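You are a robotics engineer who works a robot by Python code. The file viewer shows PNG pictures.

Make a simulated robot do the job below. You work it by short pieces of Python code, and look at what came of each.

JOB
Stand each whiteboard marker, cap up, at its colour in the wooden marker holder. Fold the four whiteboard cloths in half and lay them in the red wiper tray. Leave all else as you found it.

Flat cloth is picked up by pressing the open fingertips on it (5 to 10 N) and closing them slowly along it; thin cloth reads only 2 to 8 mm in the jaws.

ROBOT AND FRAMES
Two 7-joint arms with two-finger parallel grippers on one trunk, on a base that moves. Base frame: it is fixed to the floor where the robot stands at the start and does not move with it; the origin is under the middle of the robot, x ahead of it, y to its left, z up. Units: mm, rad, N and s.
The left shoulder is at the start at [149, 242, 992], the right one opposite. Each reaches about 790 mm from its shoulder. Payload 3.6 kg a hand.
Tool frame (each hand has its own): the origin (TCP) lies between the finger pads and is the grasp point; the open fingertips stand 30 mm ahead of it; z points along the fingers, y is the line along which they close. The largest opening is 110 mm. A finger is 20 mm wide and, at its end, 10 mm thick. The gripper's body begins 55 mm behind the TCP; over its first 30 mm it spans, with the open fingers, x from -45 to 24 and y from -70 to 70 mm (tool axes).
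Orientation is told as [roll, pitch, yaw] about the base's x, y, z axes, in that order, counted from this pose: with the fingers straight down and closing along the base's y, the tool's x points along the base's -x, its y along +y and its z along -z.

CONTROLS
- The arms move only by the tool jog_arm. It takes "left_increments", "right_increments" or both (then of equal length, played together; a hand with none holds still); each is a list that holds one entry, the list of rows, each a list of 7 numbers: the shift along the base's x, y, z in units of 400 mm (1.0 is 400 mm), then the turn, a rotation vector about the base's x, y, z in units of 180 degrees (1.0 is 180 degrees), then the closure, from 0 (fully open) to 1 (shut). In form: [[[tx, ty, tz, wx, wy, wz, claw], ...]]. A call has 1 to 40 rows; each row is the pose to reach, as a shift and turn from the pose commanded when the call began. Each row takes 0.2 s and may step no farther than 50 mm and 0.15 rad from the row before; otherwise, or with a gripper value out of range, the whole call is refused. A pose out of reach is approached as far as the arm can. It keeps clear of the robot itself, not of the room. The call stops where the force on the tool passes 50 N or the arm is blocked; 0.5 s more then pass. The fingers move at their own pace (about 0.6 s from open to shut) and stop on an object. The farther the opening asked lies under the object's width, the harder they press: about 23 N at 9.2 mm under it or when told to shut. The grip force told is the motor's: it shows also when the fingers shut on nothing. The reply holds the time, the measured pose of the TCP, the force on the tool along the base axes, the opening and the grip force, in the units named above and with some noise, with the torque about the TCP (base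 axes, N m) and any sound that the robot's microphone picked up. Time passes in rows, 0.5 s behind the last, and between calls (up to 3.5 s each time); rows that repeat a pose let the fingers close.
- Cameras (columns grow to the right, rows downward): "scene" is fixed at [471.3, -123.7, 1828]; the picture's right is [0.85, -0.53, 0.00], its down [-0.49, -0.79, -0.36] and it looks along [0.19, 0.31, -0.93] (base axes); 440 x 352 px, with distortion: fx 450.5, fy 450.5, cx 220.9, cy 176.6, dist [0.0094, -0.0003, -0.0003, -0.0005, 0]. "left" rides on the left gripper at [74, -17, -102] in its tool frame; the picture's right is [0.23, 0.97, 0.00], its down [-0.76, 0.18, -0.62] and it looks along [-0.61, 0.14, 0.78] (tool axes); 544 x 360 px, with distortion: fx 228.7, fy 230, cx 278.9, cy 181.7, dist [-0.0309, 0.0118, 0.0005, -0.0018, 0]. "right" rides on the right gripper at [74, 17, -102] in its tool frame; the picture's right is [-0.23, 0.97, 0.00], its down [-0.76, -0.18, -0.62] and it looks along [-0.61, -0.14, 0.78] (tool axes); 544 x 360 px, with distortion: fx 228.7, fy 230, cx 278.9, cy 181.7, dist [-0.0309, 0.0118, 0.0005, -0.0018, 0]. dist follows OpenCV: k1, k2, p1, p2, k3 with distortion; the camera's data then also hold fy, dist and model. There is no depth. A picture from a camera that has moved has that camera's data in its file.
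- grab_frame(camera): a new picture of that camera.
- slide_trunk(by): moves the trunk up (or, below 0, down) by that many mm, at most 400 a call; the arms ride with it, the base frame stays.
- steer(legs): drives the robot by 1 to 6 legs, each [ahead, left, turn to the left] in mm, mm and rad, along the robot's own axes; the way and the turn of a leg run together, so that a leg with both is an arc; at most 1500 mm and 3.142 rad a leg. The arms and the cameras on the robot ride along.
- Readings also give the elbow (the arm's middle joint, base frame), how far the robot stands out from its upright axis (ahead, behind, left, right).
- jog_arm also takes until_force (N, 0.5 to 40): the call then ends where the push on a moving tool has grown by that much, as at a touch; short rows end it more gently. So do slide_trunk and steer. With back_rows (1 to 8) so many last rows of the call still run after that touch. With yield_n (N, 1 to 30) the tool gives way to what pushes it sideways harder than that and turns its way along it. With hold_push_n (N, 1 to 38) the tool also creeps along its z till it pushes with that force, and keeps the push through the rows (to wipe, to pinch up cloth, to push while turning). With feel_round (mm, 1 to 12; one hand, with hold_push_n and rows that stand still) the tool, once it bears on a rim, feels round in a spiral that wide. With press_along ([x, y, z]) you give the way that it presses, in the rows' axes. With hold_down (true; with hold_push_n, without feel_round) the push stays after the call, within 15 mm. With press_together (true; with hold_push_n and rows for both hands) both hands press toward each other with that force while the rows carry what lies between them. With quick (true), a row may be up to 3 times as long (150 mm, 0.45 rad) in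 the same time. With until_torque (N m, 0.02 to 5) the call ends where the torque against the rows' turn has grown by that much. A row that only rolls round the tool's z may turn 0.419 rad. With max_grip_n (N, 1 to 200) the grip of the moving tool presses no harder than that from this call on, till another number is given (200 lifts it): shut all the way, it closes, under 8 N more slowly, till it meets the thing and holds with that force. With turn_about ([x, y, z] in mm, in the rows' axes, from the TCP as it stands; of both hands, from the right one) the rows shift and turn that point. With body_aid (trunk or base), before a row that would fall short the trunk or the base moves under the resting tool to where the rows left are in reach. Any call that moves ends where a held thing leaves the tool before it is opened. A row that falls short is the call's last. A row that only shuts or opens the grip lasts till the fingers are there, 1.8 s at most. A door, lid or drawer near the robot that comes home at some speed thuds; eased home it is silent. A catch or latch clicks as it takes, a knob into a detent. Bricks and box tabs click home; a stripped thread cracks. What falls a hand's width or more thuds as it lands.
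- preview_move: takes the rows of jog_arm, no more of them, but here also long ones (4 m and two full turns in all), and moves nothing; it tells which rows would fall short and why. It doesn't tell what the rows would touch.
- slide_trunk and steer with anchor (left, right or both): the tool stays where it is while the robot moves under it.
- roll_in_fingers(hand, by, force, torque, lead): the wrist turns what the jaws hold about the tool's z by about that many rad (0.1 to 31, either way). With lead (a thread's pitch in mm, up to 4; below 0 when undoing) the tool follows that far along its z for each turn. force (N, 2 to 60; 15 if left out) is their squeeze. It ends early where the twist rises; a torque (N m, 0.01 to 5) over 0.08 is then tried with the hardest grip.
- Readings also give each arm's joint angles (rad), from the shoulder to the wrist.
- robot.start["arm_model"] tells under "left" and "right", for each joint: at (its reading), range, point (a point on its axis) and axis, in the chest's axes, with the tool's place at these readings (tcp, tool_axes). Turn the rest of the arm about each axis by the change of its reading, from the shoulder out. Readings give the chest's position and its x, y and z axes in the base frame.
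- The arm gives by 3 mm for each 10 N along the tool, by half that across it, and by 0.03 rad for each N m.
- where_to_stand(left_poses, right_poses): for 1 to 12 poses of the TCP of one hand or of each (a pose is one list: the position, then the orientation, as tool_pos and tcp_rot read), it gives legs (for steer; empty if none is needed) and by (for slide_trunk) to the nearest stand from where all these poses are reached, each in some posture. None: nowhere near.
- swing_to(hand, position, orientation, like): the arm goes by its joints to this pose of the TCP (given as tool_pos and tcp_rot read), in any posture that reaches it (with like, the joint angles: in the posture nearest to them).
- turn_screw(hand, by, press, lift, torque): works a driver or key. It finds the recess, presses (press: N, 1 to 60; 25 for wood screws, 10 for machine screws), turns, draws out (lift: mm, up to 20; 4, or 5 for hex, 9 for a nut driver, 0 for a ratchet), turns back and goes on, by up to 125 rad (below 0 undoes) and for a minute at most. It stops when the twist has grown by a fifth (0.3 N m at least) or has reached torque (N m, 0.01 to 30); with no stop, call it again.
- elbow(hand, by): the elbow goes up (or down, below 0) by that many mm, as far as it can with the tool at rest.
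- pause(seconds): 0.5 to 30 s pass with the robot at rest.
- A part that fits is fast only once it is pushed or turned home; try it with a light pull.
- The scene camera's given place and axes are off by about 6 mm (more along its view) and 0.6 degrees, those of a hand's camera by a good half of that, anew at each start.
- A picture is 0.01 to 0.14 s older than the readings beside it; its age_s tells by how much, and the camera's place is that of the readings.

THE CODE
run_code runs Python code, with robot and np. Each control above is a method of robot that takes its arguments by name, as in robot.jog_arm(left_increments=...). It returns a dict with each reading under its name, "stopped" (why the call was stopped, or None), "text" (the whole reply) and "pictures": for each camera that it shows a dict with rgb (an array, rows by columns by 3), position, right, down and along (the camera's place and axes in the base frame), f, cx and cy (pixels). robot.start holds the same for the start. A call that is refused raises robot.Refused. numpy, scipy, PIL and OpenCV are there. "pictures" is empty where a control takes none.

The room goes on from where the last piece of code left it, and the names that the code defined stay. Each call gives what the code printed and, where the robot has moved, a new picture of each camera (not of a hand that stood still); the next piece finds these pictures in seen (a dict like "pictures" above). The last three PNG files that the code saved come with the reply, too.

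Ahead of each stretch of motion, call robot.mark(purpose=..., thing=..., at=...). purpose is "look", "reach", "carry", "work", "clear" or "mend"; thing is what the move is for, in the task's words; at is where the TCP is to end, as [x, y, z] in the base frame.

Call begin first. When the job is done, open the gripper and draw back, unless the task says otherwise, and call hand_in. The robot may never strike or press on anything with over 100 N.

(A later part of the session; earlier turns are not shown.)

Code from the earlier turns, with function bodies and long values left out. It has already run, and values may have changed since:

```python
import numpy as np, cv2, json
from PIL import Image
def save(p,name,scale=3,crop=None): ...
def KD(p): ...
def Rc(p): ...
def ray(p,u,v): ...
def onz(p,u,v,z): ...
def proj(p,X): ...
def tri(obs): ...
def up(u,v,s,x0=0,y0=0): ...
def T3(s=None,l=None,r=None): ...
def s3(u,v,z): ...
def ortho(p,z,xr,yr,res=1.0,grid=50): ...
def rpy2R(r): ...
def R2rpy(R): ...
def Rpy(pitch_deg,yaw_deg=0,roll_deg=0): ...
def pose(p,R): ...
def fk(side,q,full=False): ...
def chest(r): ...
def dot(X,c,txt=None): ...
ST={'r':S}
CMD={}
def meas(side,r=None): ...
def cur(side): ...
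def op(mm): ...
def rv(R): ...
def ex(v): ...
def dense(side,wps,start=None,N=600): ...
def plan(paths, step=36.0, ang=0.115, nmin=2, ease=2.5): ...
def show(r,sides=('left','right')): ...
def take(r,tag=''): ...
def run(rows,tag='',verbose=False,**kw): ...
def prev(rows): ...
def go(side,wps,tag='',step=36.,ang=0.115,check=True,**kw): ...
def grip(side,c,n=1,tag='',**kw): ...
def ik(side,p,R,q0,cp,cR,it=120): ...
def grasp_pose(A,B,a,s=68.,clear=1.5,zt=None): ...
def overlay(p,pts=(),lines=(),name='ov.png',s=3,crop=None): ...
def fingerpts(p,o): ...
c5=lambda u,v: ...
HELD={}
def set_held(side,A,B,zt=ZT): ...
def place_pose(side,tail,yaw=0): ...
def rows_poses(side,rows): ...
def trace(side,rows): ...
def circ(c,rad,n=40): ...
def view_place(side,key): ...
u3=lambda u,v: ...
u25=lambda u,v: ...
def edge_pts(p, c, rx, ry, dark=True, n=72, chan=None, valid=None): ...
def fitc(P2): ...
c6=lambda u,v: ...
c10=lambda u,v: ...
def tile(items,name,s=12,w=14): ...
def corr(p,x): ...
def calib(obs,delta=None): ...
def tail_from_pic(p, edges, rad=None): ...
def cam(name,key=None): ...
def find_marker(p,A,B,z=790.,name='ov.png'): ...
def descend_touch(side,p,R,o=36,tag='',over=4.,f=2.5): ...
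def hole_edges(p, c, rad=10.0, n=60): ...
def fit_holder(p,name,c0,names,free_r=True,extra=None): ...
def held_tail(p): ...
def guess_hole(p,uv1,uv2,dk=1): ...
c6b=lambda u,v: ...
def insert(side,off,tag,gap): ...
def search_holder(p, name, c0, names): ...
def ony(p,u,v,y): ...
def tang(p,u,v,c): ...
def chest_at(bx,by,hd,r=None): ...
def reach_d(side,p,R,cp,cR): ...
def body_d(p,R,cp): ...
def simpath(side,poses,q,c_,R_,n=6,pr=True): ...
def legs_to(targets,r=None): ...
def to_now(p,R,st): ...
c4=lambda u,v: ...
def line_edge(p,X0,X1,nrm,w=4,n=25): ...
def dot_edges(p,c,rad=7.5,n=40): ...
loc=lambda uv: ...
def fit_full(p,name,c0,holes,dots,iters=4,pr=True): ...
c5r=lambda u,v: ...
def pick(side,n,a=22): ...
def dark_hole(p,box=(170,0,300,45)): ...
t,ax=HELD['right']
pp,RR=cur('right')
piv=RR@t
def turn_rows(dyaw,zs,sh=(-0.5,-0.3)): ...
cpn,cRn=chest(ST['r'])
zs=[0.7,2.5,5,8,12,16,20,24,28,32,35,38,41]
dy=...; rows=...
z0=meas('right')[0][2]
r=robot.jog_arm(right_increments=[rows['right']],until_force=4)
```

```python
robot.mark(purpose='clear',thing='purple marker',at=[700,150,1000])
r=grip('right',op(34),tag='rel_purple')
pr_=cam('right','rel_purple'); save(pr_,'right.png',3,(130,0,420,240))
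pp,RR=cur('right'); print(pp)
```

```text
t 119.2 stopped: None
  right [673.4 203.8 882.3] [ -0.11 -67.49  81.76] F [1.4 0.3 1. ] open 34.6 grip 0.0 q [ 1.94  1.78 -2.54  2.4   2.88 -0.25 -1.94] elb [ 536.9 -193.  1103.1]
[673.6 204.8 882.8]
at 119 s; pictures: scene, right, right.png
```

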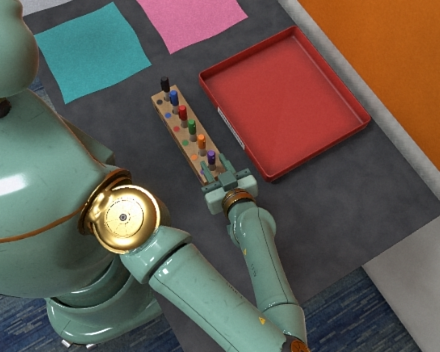

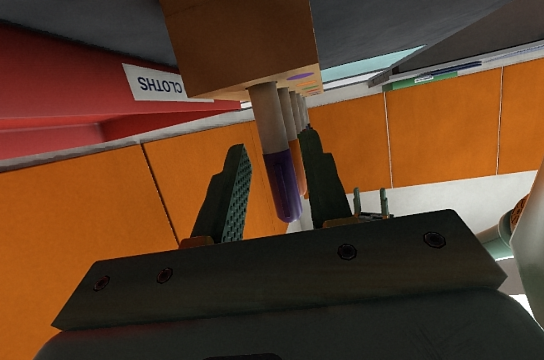

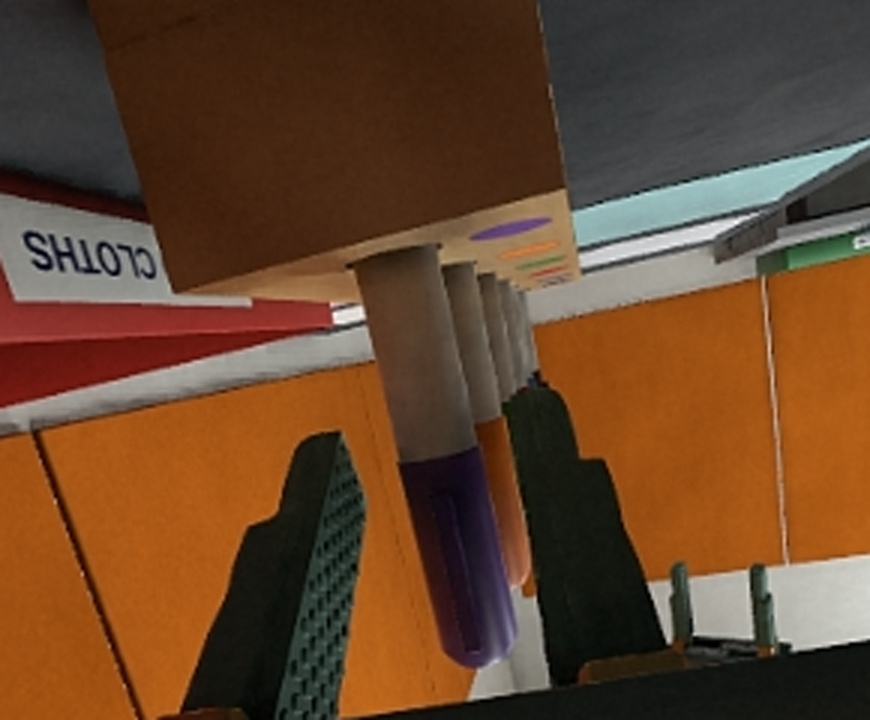

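```python
def rel2w(pr,yaw,pitch=0,st=None):
    x,y,h=st if st is not None else ST['r']['robot x, y, heading']; M=ex([0,0,h])
    return M@np.array(pr,float)+[x,y,0], M@ex([0,np.radians(pitch),0])@Rpy(0,yaw)
pe,Re=rel2w([440,-150,1010],90); print(pe,np.degrees(R2rpy(Re)))
for mid in ([745,200,965],[765,200,965]):
    wps=[(pp+[8,-26,22],Rpy(-64,90),op(36)),(np.array(mid,float),Rpy(-35,103),op(50)),(pe,Re,op(60))]
    rows=plan({'right':wps},26,0.10)
    if prev(rows): break
for a,b in rows_poses('right',rows): print(a,a+b@[0,0,30])
```

```text
[ 744.75  329.05 1010.  ] [  0.     0.   112.98]
preview {'right': 16} every row is in reach
[674.36 200.6  885.66] [677.62 228.15 874.23]
[677.   187.95 894.09] [678.69 215.36 882.01]
[684.18 178.9  908.94] [683.69 205.59 895.25]
[697.26 180.55 922.34] [695.4  205.96 906.5 ]
[712.29 183.58 933.75] [709.53 207.37 915.68]
[726.51 187.56 943.91] [723.17 209.47 923.69]
[738.   192.36 953.29] [734.32 212.17 931.06]
[744.52 198.02 962.24] [740.67 215.54 938.19]
[745.   205.89 970.97] [741.14 220.97 945.32]
[745.   219.1  979.24] [741.33 231.62 952.23]
[744.98 236.96 986.99] [741.74 246.84 958.85]
[744.95 258.59 994.14] [742.33 265.8  965.14]
[ 744.9   283.12 1000.63] [743.11 287.64 971.03]
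[ 744.82  308.56 1006.19] [743.99 310.52 976.26]
[ 744.77  323.92 1009.09] [744.55 324.4  979.1 ]
[ 744.75  329.05 1010.  ] [744.75 329.05 980.  ]
at 121 s; pictures: scene
```

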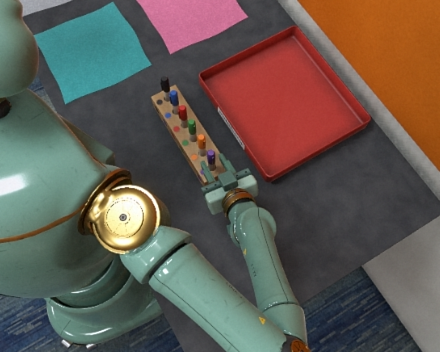

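```python
wps=[(pp+[5,-36,26],Rpy(-64,90),op(36)),(np.array([745,188,968.]),Rpy(-35,103),op(50)),(pe,Re,op(60))]
rows=plan({'right':wps},26,0.10)
if prev(rows):
    r=run(rows,'clear_right'); print([l for l in r['text'].split('\n') if 'reach' in l])
    ps=cam('scene','after_markers'); save(ps,'scene.png',6,(120,50,290,210))
    pl=cam('left','left_cloths2')
    Image.fromarray(ortho(pl,782,(380,1120),(500,1300),0.8)).save('o1.png')
```

```text
preview {'right': 17} every row is in reach
t 124.3 stopped: None
  right [ 744.3  329.1 1009.2] [ -0.52   0.4  112.59] F [-0.2 -0.3  0. ] open 58.1 grip 0.1 q [ 1.97  0.71 -1.59  2.03  2.39 -1.96  0.41] elb [ 758.9   40.  1186. ]
[]
at 124 s; pictures: scene, right, scene.png, o1.png
```

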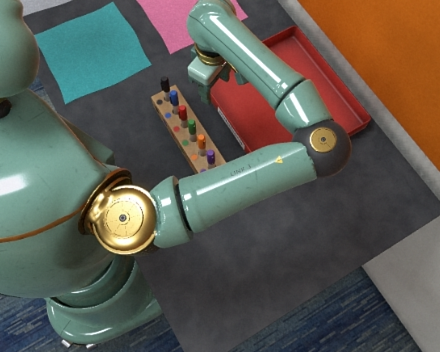

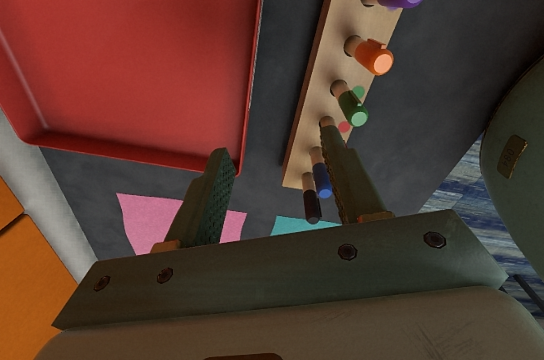

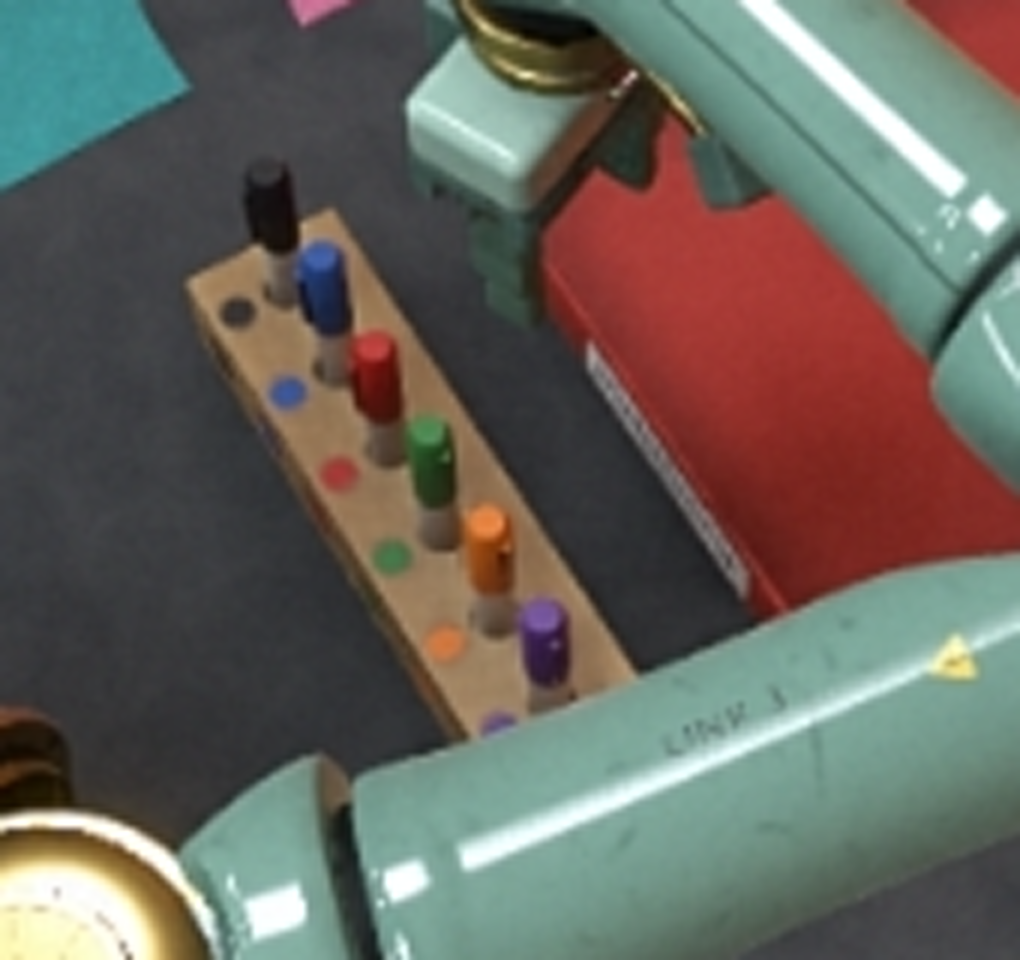

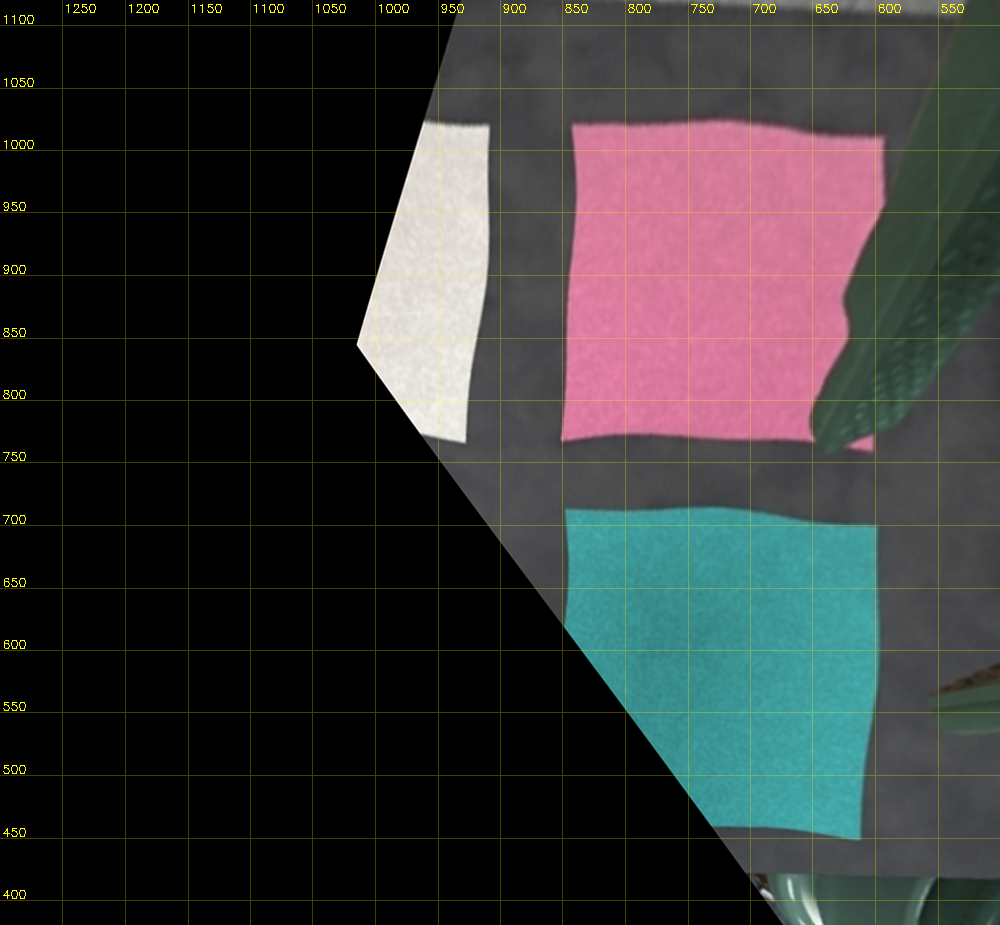

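```python
CL={'teal':np.array([[447,613],[699,602],[710,851],[457,862]],float),
    'pink':np.array([[760,604],[1012,597],[1020,843],[767,851]],float)}
robot.mark(purpose='reach',thing='teal whiteboard cloth',at=[578,732,812])
L=legs_to([(150,730,0.0)]); print(L)
r=take(robot.steer(legs=L),'drive_teal'); CMD.clear(); show(r); print(r['robot x, y, heading'],r['chest position'])
pl=cam('left','teal_stand_l'); pr_=cam('right','teal_stand_r')
Image.fromarray(np.hstack([ortho(pl,782,(380,1120),(500,1300),1.0),ortho(pr_,782,(380,1120),(400,1100),1.0)])).save('o1.png')
```

```text
[[-41.748960273190605, 455.1187543076175, -0.403]]
t 127.7 stopped: None
  left [ 591.7  995.  1119.5] [ -0.29  -0.17 -91.1 ] F [ 0.2 -0.3  0.1] open 59.7 grip 0.0 q [-0.16  2.41  0.56  1.95  2.81 -1.62 -0.41] elb [ 360.8 1162.9 1353. ]
  right [ 591.2  568.1 1009.1] [-0.52  0.29 88.18] F [-0.1  0.   0. ] open 58.1 grip 0.0 q [ 1.97  0.71 -1.59  2.03  2.39 -1.96  0.4 ] elb [ 485.1  298.9 1185.2]
[154.3, 729.6, -0.022] [224.4, 728.0, 1137.8]
at 128 s; pictures: scene, right, left, o1.png
```

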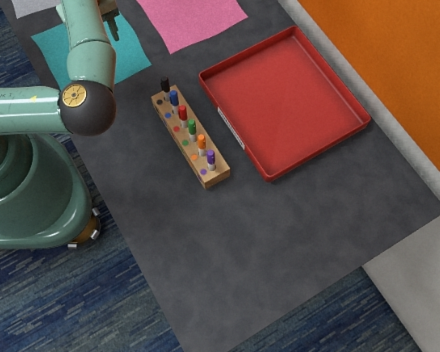

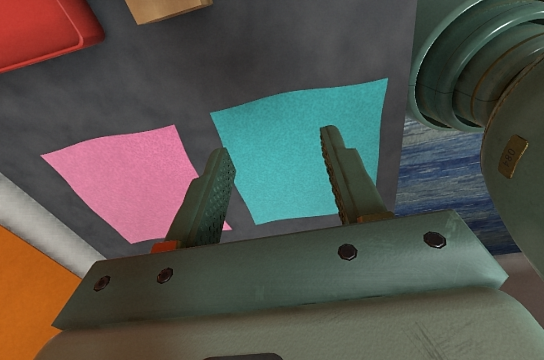

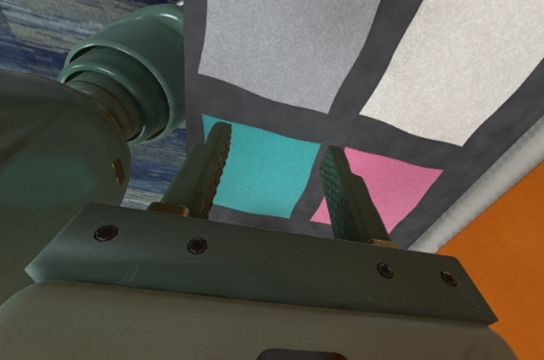

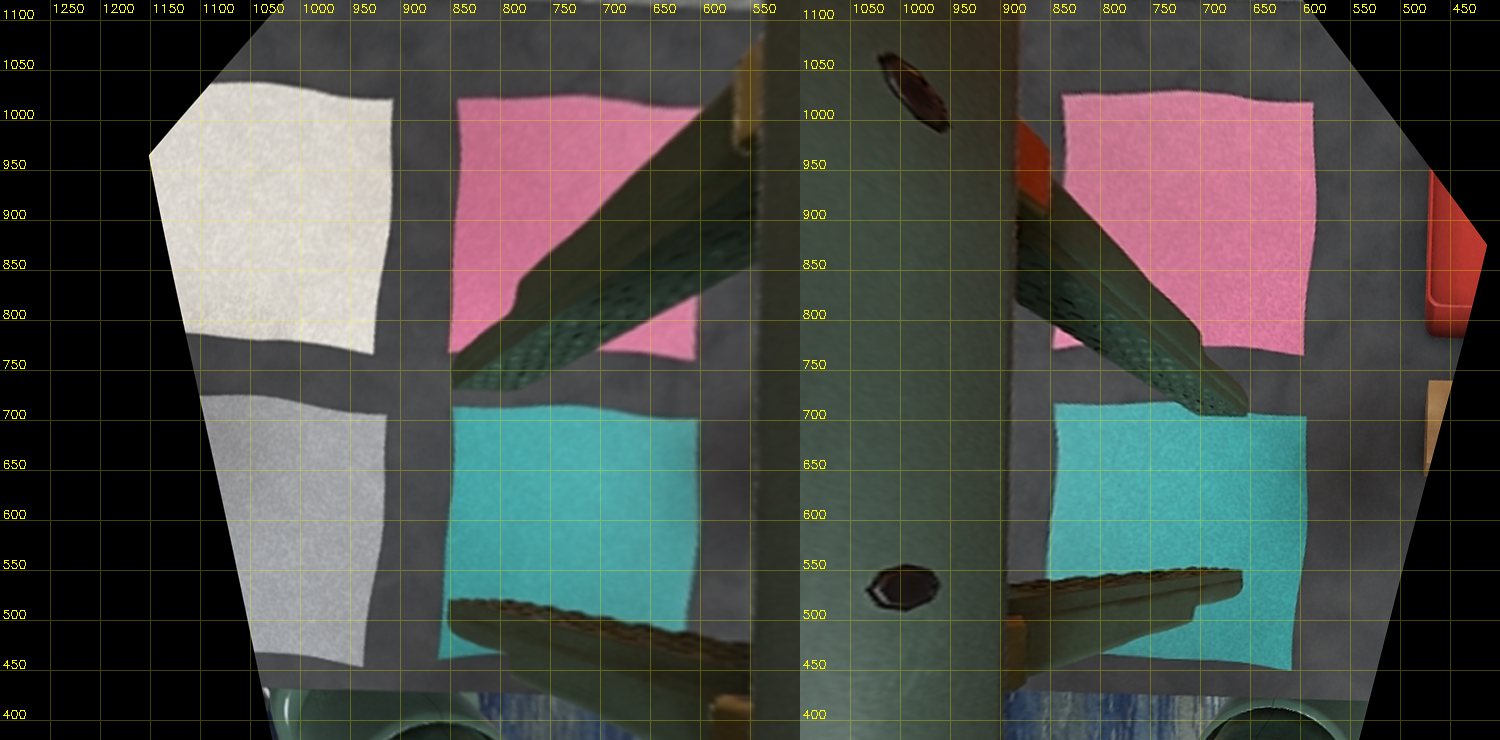

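```python
W=56
def cloth_R(side,yaw,pitch=0): return ex([0,0,np.radians(yaw)])@ex([0,np.radians(pitch),0])@Rpy(0,-90 if side=='left' else 90)
PL=np.array([588,822,0.]); PR=np.array([579,626,0.]); cy=-2.6
pl0,_=cur('left'); pr0,_=cur('right')
paths={'left':[(PL+[0,18,900],cloth_R('left',cy),op(W)),(PL+[0,0,838],cloth_R('left',cy),op(W))],
       'right':[(PR+[2,-8,885],cloth_R('right',cy),op(W)),(PR+[0,0,838],cloth_R('right',cy),op(W))]}
rows=plan(paths,32,0.1)
if prev(rows):
    r=run(rows,'hover_teal'); print([l for l in r['text'].split('\n') if 'reach' in l])
    pl=cam('left','hover_teal_l'); pr_=cam('right','hover_teal_r')
    Image.fromarray(np.hstack([ortho(pl,782,(420,760),(650,950),0.5),ortho(pr_,782,(420,760),(520,820),0.5)])).save('o1.png')
```

```text
preview {'left': 13, 'right': 13} left hand would fall short: row 10, 11, 12, 13 (row 10: joint 1, 2 at its end (1 is at the shoulder); short by 12.0 mm and 0.0 rad; another posture of the arm reaches the last pose; with body_aid the robot looks for a place from which the rows are in reach)
at 128 s; pictures: scene
```

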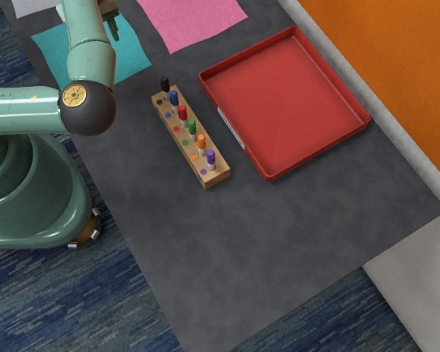

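```python
c_,R_=chest_at(0,0,0)
def rp(side,x,z,pitch): return np.array([x,98 if side=='left' else -98,z],float),cloth_R(side,0,pitch)
for side,q0 in (('left',[1.7,0.7,-1.5,1.9,2.4,-1.9,0.2]),('right',[1.7,0.7,-1.5,1.9,2.4,-1.9,0.4])):
    seq=[(430,900,0),(430,811,0),(430,1000,0),(602,811,0),(680,1000,-15),(775,930,-25),(670,820,-28),(645,930,-20),(545,820,-20)]
    poses=[(*rp(side,*s),s) for s in seq]
    q,e=ik(side,poses[0][0],poses[0][1],np.array(q0),c_,R_); print(side,q,e)
    simpath(side,poses,q,c_,R_,4)
cpn,cRn=chest(ST['r']); q0=np.array(ST['r']['left_joint angles'])
hl=PL+[0,10,900]
q1,e=ik('left',hl,cloth_R('left',cy),np.array([1.7,0.7,-1.5,1.9,2.4,-1.9,0.2]),cpn,cRn); print(q1,e)
for f_ in np.linspace(0,1,9):
    P_,Q_,pts,_=fk('left',q0+(q1-q0)*f_,True); print((cRn@P_+cpn).round(),(cRn@pts[3]+cpn).round())
```

```text
left [ 1.69  0.55 -1.63  2.    2.04 -1.82  0.46] 0.0028937545977376733
   [(430, 811, 0)] [ 1.42  0.53 -1.6   1.92  1.77 -1.78  0.39] err 0.0 elb [ 355.  375. 1037.] wr [ 430.   98. 1001.]
   [(430, 1000, 0)] [ 2.02  0.55 -1.67  2.    2.35 -1.83  0.44] err 0.0 elb [ 362.  379. 1201.] wr [ 430.   98. 1190.]
   [(602, 811, 0)] [ 1.44  0.23 -1.43  1.04  1.82 -1.77 -0.22] err 0.0 elb [ 384.  285. 1040.] wr [ 602.   98. 1001.]
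   [(680, 1000, -15)] [ 1.77  0.18 -1.36  0.93  1.86 -1.87 -0.25] err 0.0 elb [ 401.  268. 1140.] wr [ 631.   98. 1184.]
   [(775, 930, -25)] [ 1.69 -0.14 -1.39  0.2   1.56 -1.26 -0.85] err 15.9 elb [ 393.  171. 1116.] wr [ 674.  103. 1099.]
   [(670, 820, -28)] [ 1.39  0.28 -1.41  1.17  1.21 -1.39 -0.2 ] err 0.0 elb [ 377.  300. 1024.] wr [581.  98. 988.]
   [(645, 930, -20)] [ 1.61  0.33 -1.39  1.3   1.64 -1.74 -0.08] err 0.0 elb [ 390.  316. 1091.] wr [ 580.   98. 1109.]
   [(545, 820, -20)] [ 1.37  0.48 -1.49  1.71  1.39 -1.68  0.2 ] err 0.0 elb [ 358.  359. 1024.] wr [480.  98. 999.]
right [ 1.68  0.55 -1.62  2.    2.04 -1.83  0.46] 0.002795849431407191
   [(430, 811, 0)] [ 1.42  0.53 -1.6   1.92  1.77 -1.78  0.39] err 0.0 elb [ 355. -375. 1037.] wr [ 430.  -98. 1001.]
   [(430, 1000, 0)] [ 2.02  0.55 -1.67  2.    2.35 -1.83  0.44] err 0.0 elb [ 363. -379. 1201.] wr [ 430.  -98. 1190.]
   [(602, 811, 0)] [ 1.44  0.23 -1.43  1.05  1.82 -1.77 -0.22] err 0.0 elb [ 385. -285. 1040.] wr [ 602.  -98. 1001.]
   [(680, 1000, -15)] [ 1.77  0.18 -1.36  0.93  1.86 -1.87 -0.25] err 0.0 elb [ 401. -269. 1140.] wr [ 631.  -98. 1184.]
   [(775, 930, -25)] [ 1.69 -0.14 -1.38  0.2   1.55 -1.26 -0.85] err 15.7 elb [ 394. -171. 1116.] wr [ 675. -103. 1099.]
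   [(670, 820, -28)] [ 1.39  0.28 -1.4   1.17  1.21 -1.4  -0.2 ] err 0.0 elb [ 377. -300. 1024.] wr [581. -98. 988.]
   [(645, 930, -20)] [ 1.61  0.33 -1.39  1.31  1.64 -1.74 -0.07] err 0.0 elb [ 390. -316. 1091.] wr [ 580.  -98. 1109.]
   [(545, 820, -20)] [ 1.37  0.48 -1.49  1.71  1.39 -1.68  0.21] err 0.0 elb [ 358. -359. 1024.] wr [480. -98. 999.]
[ 1.69  0.59 -1.63  2.02  2.04 -1.82  0.41] 0.002778896355423572
[ 591.  995. 1120.] [ 360. 1164. 1353.]
[ 580. 1087. 1112.] [ 305. 1219. 1315.]
[ 564. 1138. 1071.] [ 271. 1258. 1254.]
[ 559. 1140. 1012.] [ 268. 1278. 1183.]
[ 568. 1098.  959.] [ 296. 1279. 1117.]
[ 582. 1027.  923.] [ 348. 1259. 1071.]
[590. 946. 907.] [ 414. 1223. 1054.]
[589. 876. 902.] [ 477. 1173. 1069.]
[588. 832. 900.] [ 525. 1114. 1111.]
at 128 s; pictures: none, as the robot has not moved
```

```python
hl=PL+[0,8,930]
q1,e=ik('left',hl,cloth_R('left',cy),q1,cpn,cRn)
r=take(robot.swing_to(hand='left',position=[float(x) for x in hl],orientation=[float(x) for x in R2rpy(cloth_R('left',cy))],like=[float(x) for x in q1]),'swing_l'); CMD.clear(); show(r)
paths={'left':[(PL+[0,3,870],cloth_R('left',cy),op(W)),(PL+[0,0,836],cloth_R('left',cy),op(W))],
       'right':[(PR+[2,-8,885],cloth_R('right',cy),op(W)),(PR+[0,0,836],cloth_R('right',cy),op(W))]}
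rows=plan(paths,32,0.1)
if prev(rows):
    r=run(rows,'hover_teal'); print([l for l in r['text'].split('\n') if 'reach' in l])
    pl=cam('left','hover_teal_l'); pr_=cam('right','hover_teal_r')
    Image.fromarray(np.hstack([ortho(pl,782,(420,760),(650,950),0.5),ortho(pr_,782,(420,760),(520,820),0.5)])).save('o1.png')
```

```text
t 131.3 stopped: None
  left [587.9 830.  929.5] [ -0.29   0.   -92.82] F [ 0.4 -0.1 -0.1] open 59.7 grip 0.0 q [ 1.78  0.59 -1.64  2.03  2.14 -1.83  0.41] elb [ 527.  1113.  1138.1]
  right [ 591.3  567.7 1008.8] [-0.52  0.29 88.18] F [ 0.  -0.2 -0.1] open 58.1 grip 0.1 q [ 1.97  0.71 -1.59  2.03  2.38 -1.96  0.4 ] elb [ 485.1  299.  1186.1]
preview {'left': 8, 'right': 8} every row is in reach
t 133.3 stopped: None
  left [587.9 821.5 836.6] [  0.17   0.4  -92.3 ] F [-0.1 -0.4 -0.3] open 56.6 grip 0.1 q [ 1.57  0.54 -1.7   1.96  1.85 -1.72  0.38] elb [ 528.  1099.1 1077. ]
  right [578.4 626.  835.7] [-0.11  0.   87.49] F [ 0.  -0.2  0.1] open 55.1 grip 0.0 q [ 1.57  0.53 -1.7   1.96  1.84 -1.71  0.44] elb [ 513.   347.9 1074.8]
[]
at 133 s; pictures: scene, right, left, o1.png
```

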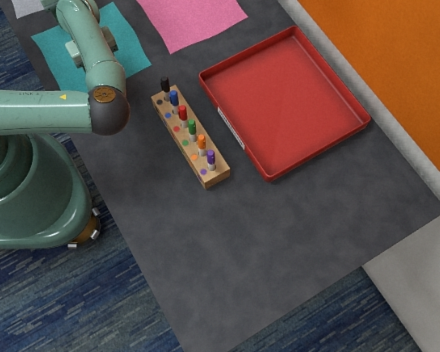

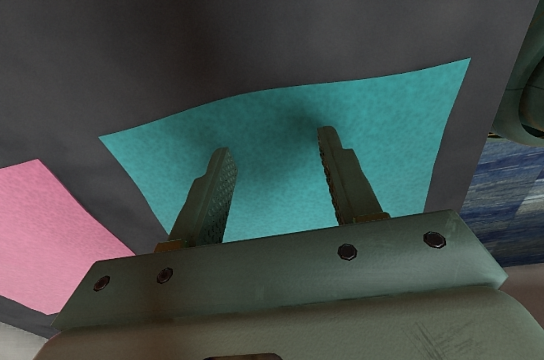

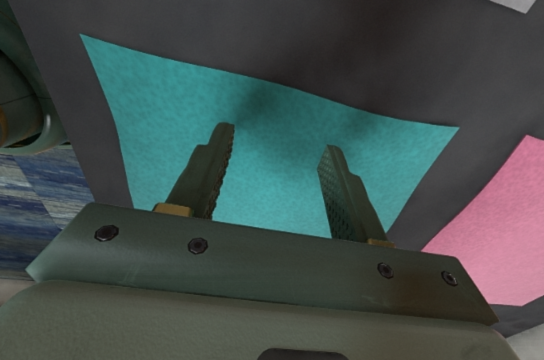

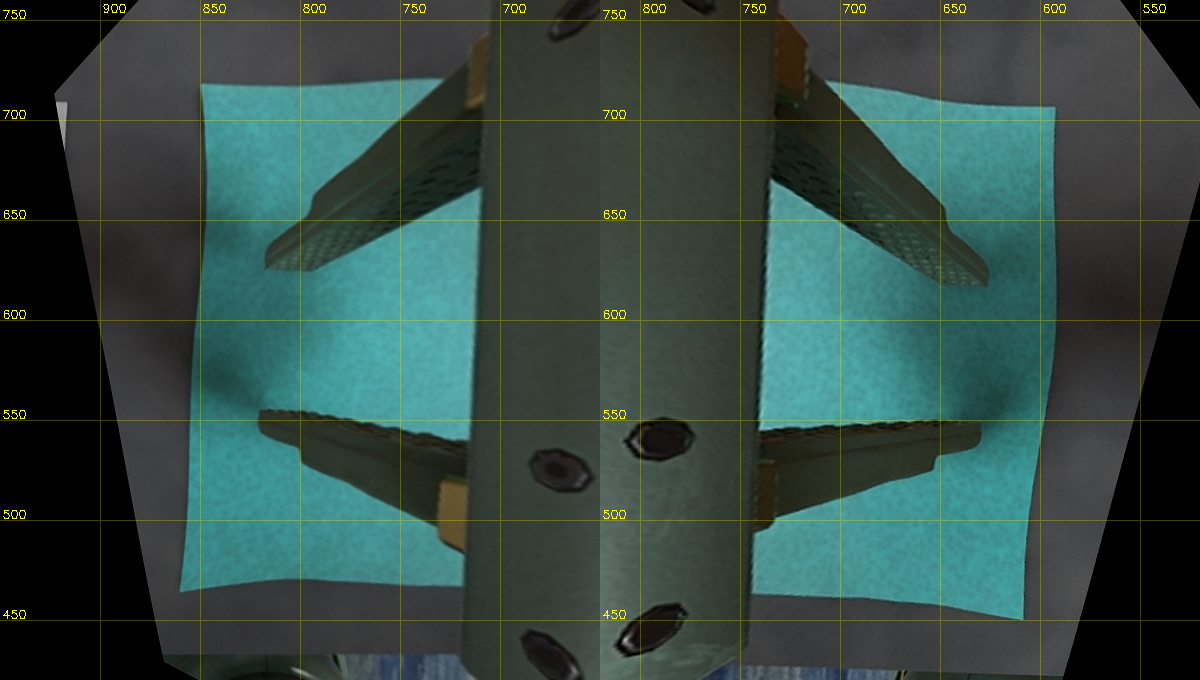

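```python
PL=np.array([591.5,822,0.]); PR=np.array([579.8,625,0.])
rows=plan({'left':[(PL+[0,0,816],cloth_R('left',cy),op(W))],'right':[(PR+[0,0,816],cloth_R('right',cy),op(W))]},16,0.1)
r=run(rows,'down_teal')
robot.mark(purpose='work',thing='teal whiteboard cloth',at=[585,724,812])
def pinch(tag,W=56,f=7,still=4,stepmm=5):
    ws=[W]*still+list(np.arange(W-stepmm,3,-stepmm))+[0,0,0]
    rr=[[0,0,0,0,0,0,op(w)] for w in ws]
    return run({'left':rr,'right':rr},tag,hold_push_n=f,verbose=True)
r=pinch('pinch_teal')
pl=cam('left','pinch_teal_l'); pr_=cam('right','pinch_teal_r')
save(np.hstack([pl['rgb'][20:240,130:430],pr_['rgb'][20:240,130:430]]),'z1.png',2.7)
```

```text
t 134.3 stopped: None
  left [591.4 821.6 816.1] [  0.17   0.4  -92.3 ] F [0.  0.  0.1] open 56.6 grip 0.1 q [ 1.52  0.53 -1.71  1.92  1.79 -1.69  0.34] elb [ 526.  1096.9 1063.1]
  right [580.  625.3 816.1] [-0.11  0.   87.49] F [ 0.1 -0.2 -0.1] open 55.1 grip 0.2 q [ 1.52  0.52 -1.71  1.93  1.79 -1.68  0.41] elb [ 511.2  349.  1062. ]
t: 144.8
left_tool_pos: [590.5, 821.0, 811.6]
left_tcp_rot: [0.005, 0.002, -1.611]
left_ft_force: [-1.3, 0.4, 9.5]
left_mean force: [-0.43, -0.12, 6.63]
left_wrist_torque: [0.17, 0.08, 0.05]
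left_opening: 6.8
left_finger_force: 3.9
left_joint angles: [1.511, 0.534, -1.707, 1.909, 1.773, -1.676, 0.335]
left_elbow: [524.9, 1097.0, 1059.8]
right_tool_pos: [579.3, 625.7, 813.9]
right_tcp_rot: [0.0, 0.0, 1.527]
right_ft_force: [0.7, 0.8, 4.3]
right_mean force: [-0.55, -0.2, 6.76]
right_wrist_torque: [0.02, -0.03, 0.0]
right_opening: 2.3
right_finger_force: 19.2
right_joint angles: [1.518, 0.518, -1.712, 1.925, 1.782, -1.681, 0.408]
right_elbow: [511.1, 350.0, 1061.1]
left joints allow a turn about the tool's z of: [3.316, -2.793]
right joints allow a turn about the tool's z of: [2.618, -3.491]
trunk travel left (down, up): [-251.0, 512.0]
robot x, y, heading: [154.3, 729.6, -0.022]
stands out: [490.0, 310.0, 440.0, 430.0]
chest position: [223.9, 727.8, 1138.7]
chest axes: [[0.9808, -0.0212, -0.194], [0.0216, 0.9998, -0.0001], [0.1939, -0.0041, 0.981]]
at 145 s; pictures: scene, right, left, z1.png
```

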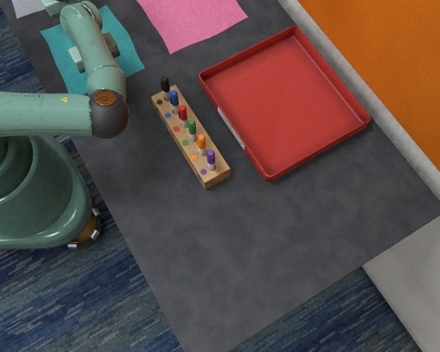

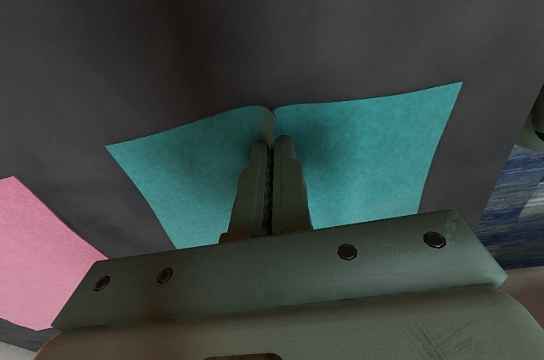

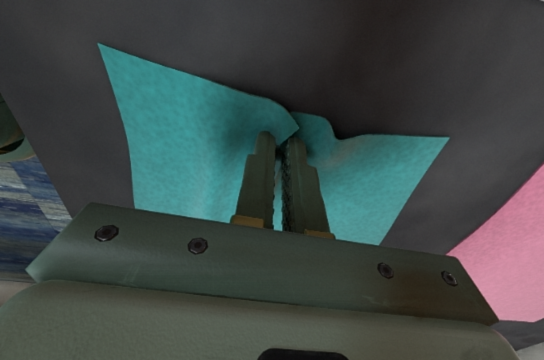

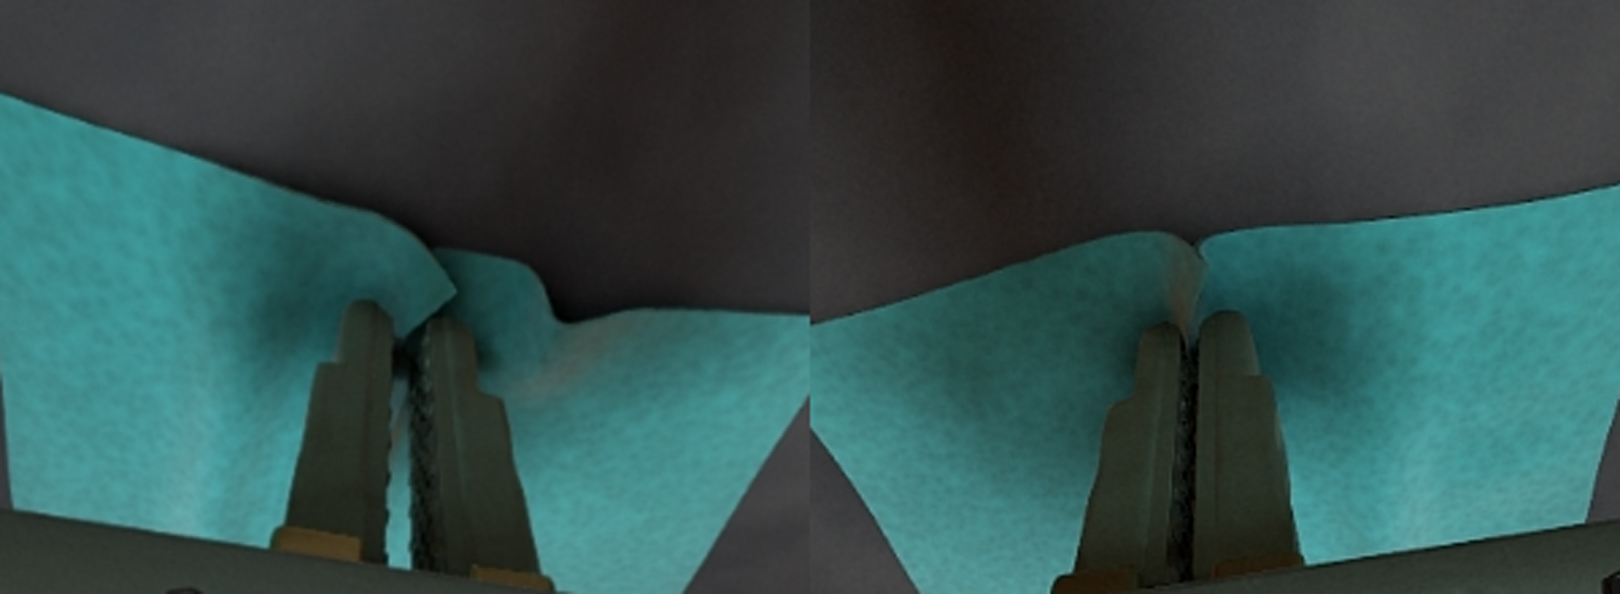

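```python
Image.fromarray(np.hstack([ortho(pl,782,(420,760),(700,950),0.5),ortho(pr_,782,(420,760),(520,770),0.5)])).save('o1.png')
robot.mark(purpose='carry',thing='teal whiteboard cloth',at=[830,312,820])
rr=[[0,0,z/400,0,0,0,1.0] for z in (1,3,8,16,25)]
r=run({'left':rr,'right':rr},'lift1_teal')
pl=cam('left'); pr_=cam('right')
save(np.hstack([pl['rgb'][20:240,130:430],pr_['rgb'][20:240,130:430]]),'z1.png',2.7)
```

```text
t 146.3 stopped: None
  left [590.8 821.5 833.8] [  0.23  -0.11 -92.3 ] F [ 0.  -2.5 -0.1] open 2.3 grip 23.0 q [ 1.56  0.55 -1.7   1.94  1.84 -1.7   0.36] elb [ 526.9 1099.9 1073.9]
  right [579.5 625.4 836.7] [ 0.11 -0.11 87.49] F [0.4 2.  0.2] open 2.3 grip 19.8 q [ 1.57  0.53 -1.7   1.96  1.85 -1.71  0.43] elb [ 513.1  346.9 1076.1]
at 146 s; pictures: scene, right, left, o1.png, z1.png
```

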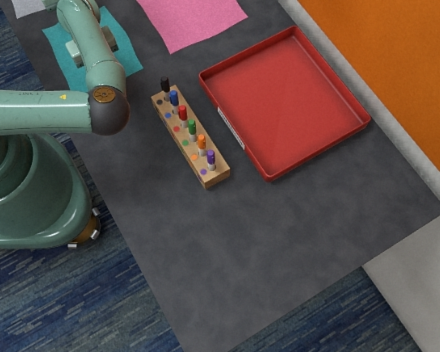

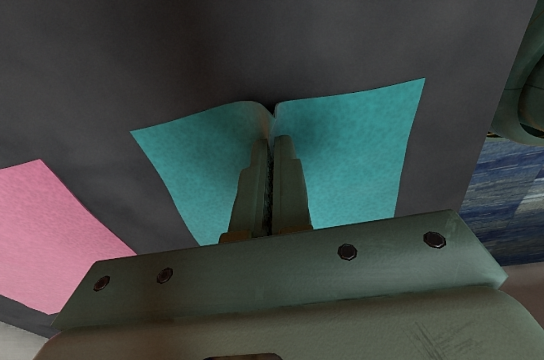

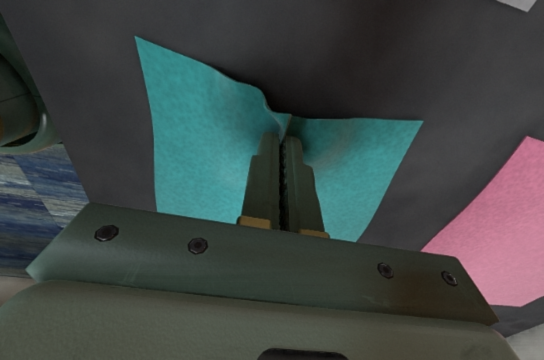

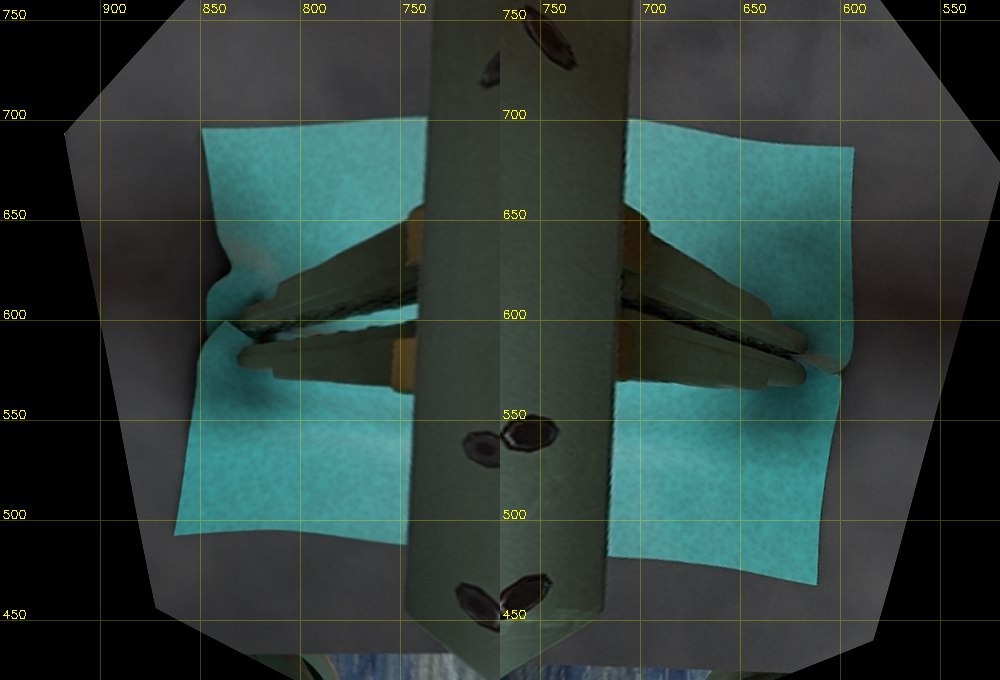

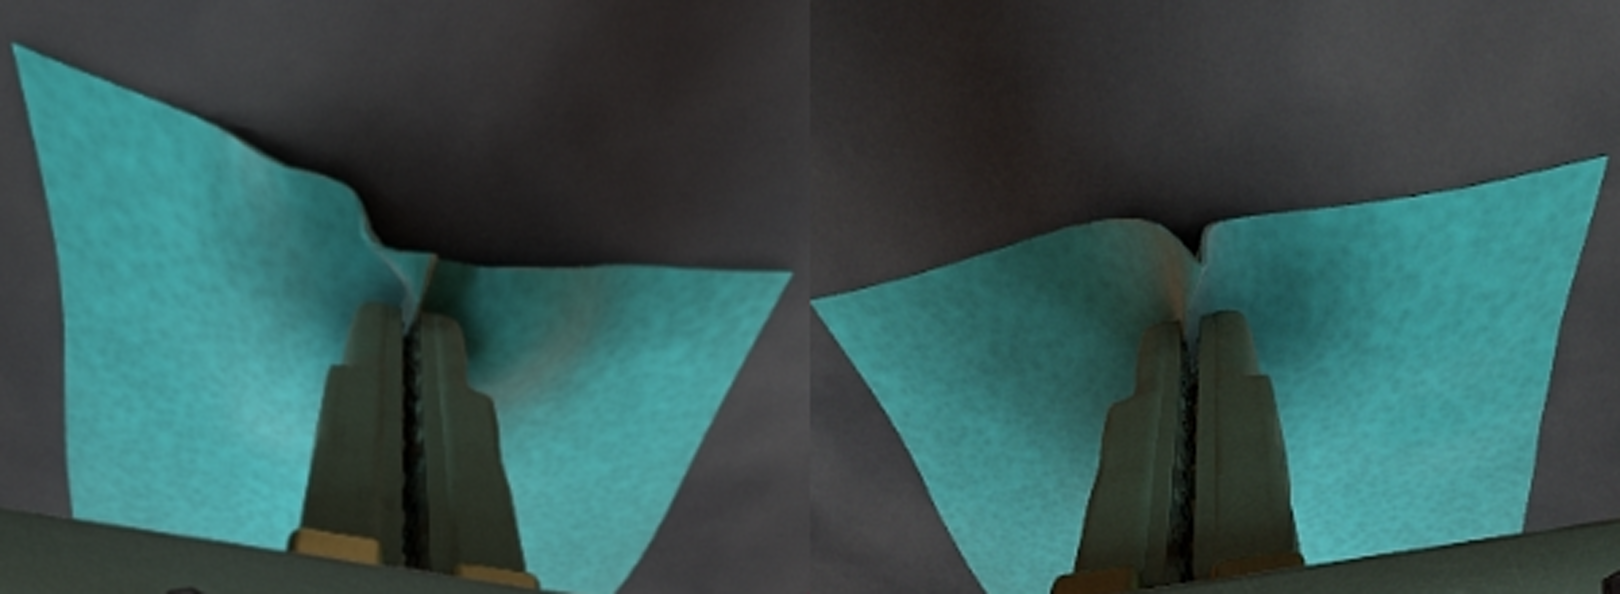

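```python
def pair_state():
    pl_,Rl=cur('left'); pr__,Rr=cur('right'); d=pl_-pr__
    return (pl_+pr__)/2,np.linalg.norm(d[:2]),np.degrees(np.arctan2(-d[0],d[1]))
def pair_wp(tip,sep,yaw,pitch,claw,dz=0):
    # tip: middle between the two hands' fingertips
    out={}
    for s,sg in(('left',1),('right',-1)):
        R=cloth_R(s,yaw,pitch); out[s]=(np.array(tip,float)+ex([0,0,np.radians(yaw)])@[0,sg*sep/2,0]+[0,0,sg*dz/2]-R[:,2]*30,R,claw)
    return out
def pair_rows(wps,step=30,ang=0.1,**kw): return plan({s:[w[s] for w in wps] for s in('left','right')},step,ang,**kw)
m,sep,yw=pair_state(); print(m,sep,yw)
SEP=sep-1.5; DZ=-2.3
hd=np.degrees(ST['r']['robot x, y, heading'][2])
wps=[pair_wp([m[0],m[1],890],SEP,yw,0,1.0,DZ),pair_wp([m[0]+50,m[1]+2,965],SEP,yw*0.7+hd*0.3,-6,1.0,DZ),pair_wp([830,715,985],SEP,hd,-20,1.0,DZ)]
rows=pair_rows(wps,26)
if prev(rows):
    r=run(rows,'lift2_teal'); print([l for l in r['text'].split('\n') if 'reach' in l])
    pl=cam('left','hang_teal_l'); pr_=cam('right','hang_teal_r')
    save(np.hstack([pl['rgb'][0:260,130:430],pr_['rgb'][0:260,130:430]]),'z1.png',2.7)
```

```text
[584.9  723.35 837.75] 195.62088334326677 -3.282184519839117
preview {'left': 17, 'right': 17} every row is in reach
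t 150.0 stopped: None
  left [ 822.5  812.8 1008.6] [ 20.11   0.   -91.5 ] F [ 0.3 -0.5  0.1] open 2.3 grip 22.6 q [ 1.82  0.28 -1.48  1.17  1.85 -1.77 -0.14] elb [ 557.2 1022.2 1153.1]
  right [ 818.4  617.6 1011.4] [-19.71   0.11  88.58] F [ 0.3 -0.2 -0.1] open 2.3 grip 19.6 q [ 1.81  0.27 -1.45  1.15  1.85 -1.8  -0.13] elb [ 545.2  421.9 1151. ]
[]
at 150 s; pictures: scene, right, left, z1.png
```

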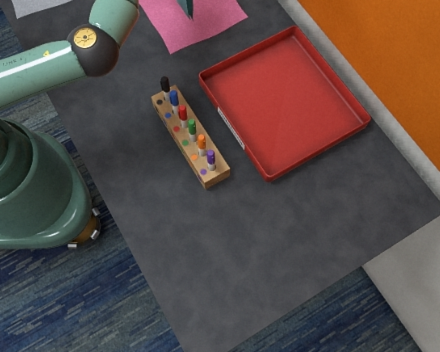

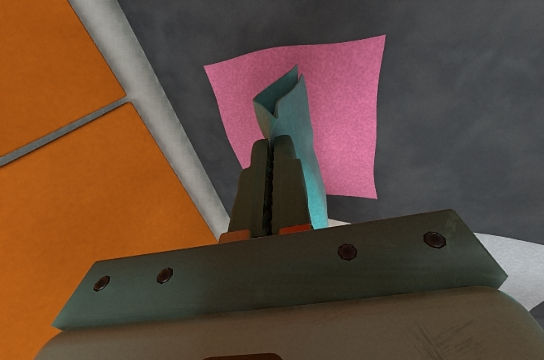

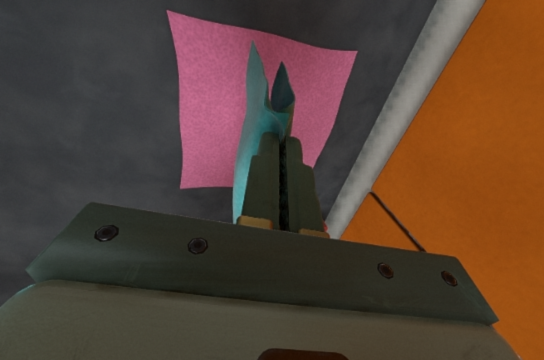

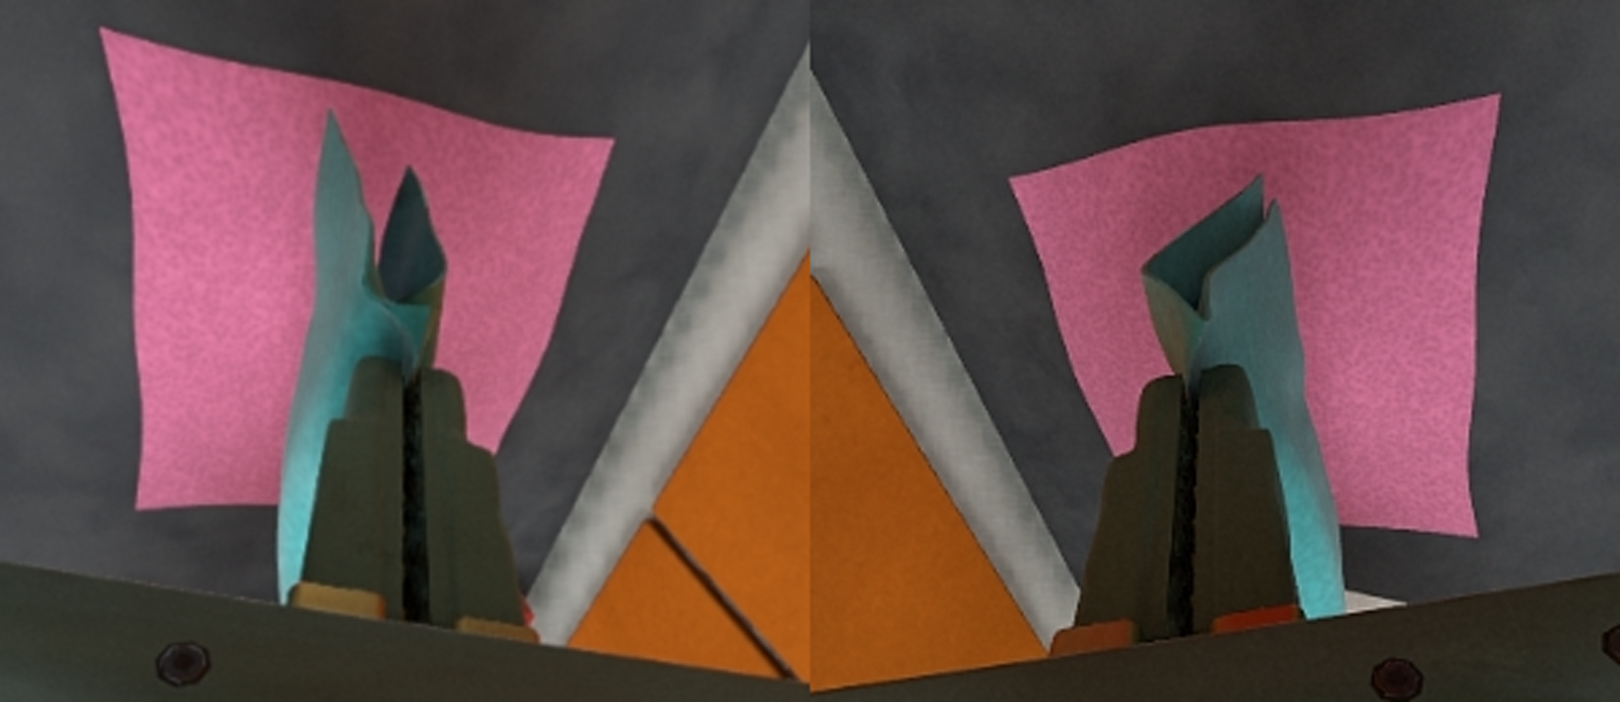

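```python
L=legs_to([(288,312,-0.015)]); print(L)
r=take(robot.steer(legs=L),'drive_tray1'); CMD.clear(); show(r); print(r['robot x, y, heading'],r['chest position'])
pl=cam('left','tray1_l'); pr_=cam('right','tray1_r'); ps=cam('scene','tray1_s')
save(pl,'left.png',2.5); save(pr_,'right.png',2.5); save(ps,'scene.png',5,(130,0,400,200))
```

```text
[[141.4025692632116, -415.05607873106374, 0.006999999999999999]]
t 155.0 stopped: None
  left [ 954.7  389.3 1008. ] [ 20.11  -0.11 -92.13] F [ 0.4 -0.5  0.1] open 2.3 grip 22.6 q [ 1.82  0.28 -1.48  1.17  1.85 -1.77 -0.14] elb [ 692.   602.  1152.1]
  right [ 948.1  193.8 1011.2] [-20.    -0.17  87.89] F [ 0.3 -0.2 -0.2] open 2.3 grip 20.1 q [ 1.81  0.28 -1.45  1.16  1.85 -1.79 -0.13] elb [ 671.8    1.1 1151. ]
[280.9, 310.4, -0.033] [356.2, 311.2, 1137.4]
at 155 s; pictures: scene, right, left, left.png, right.png, scene.png
```

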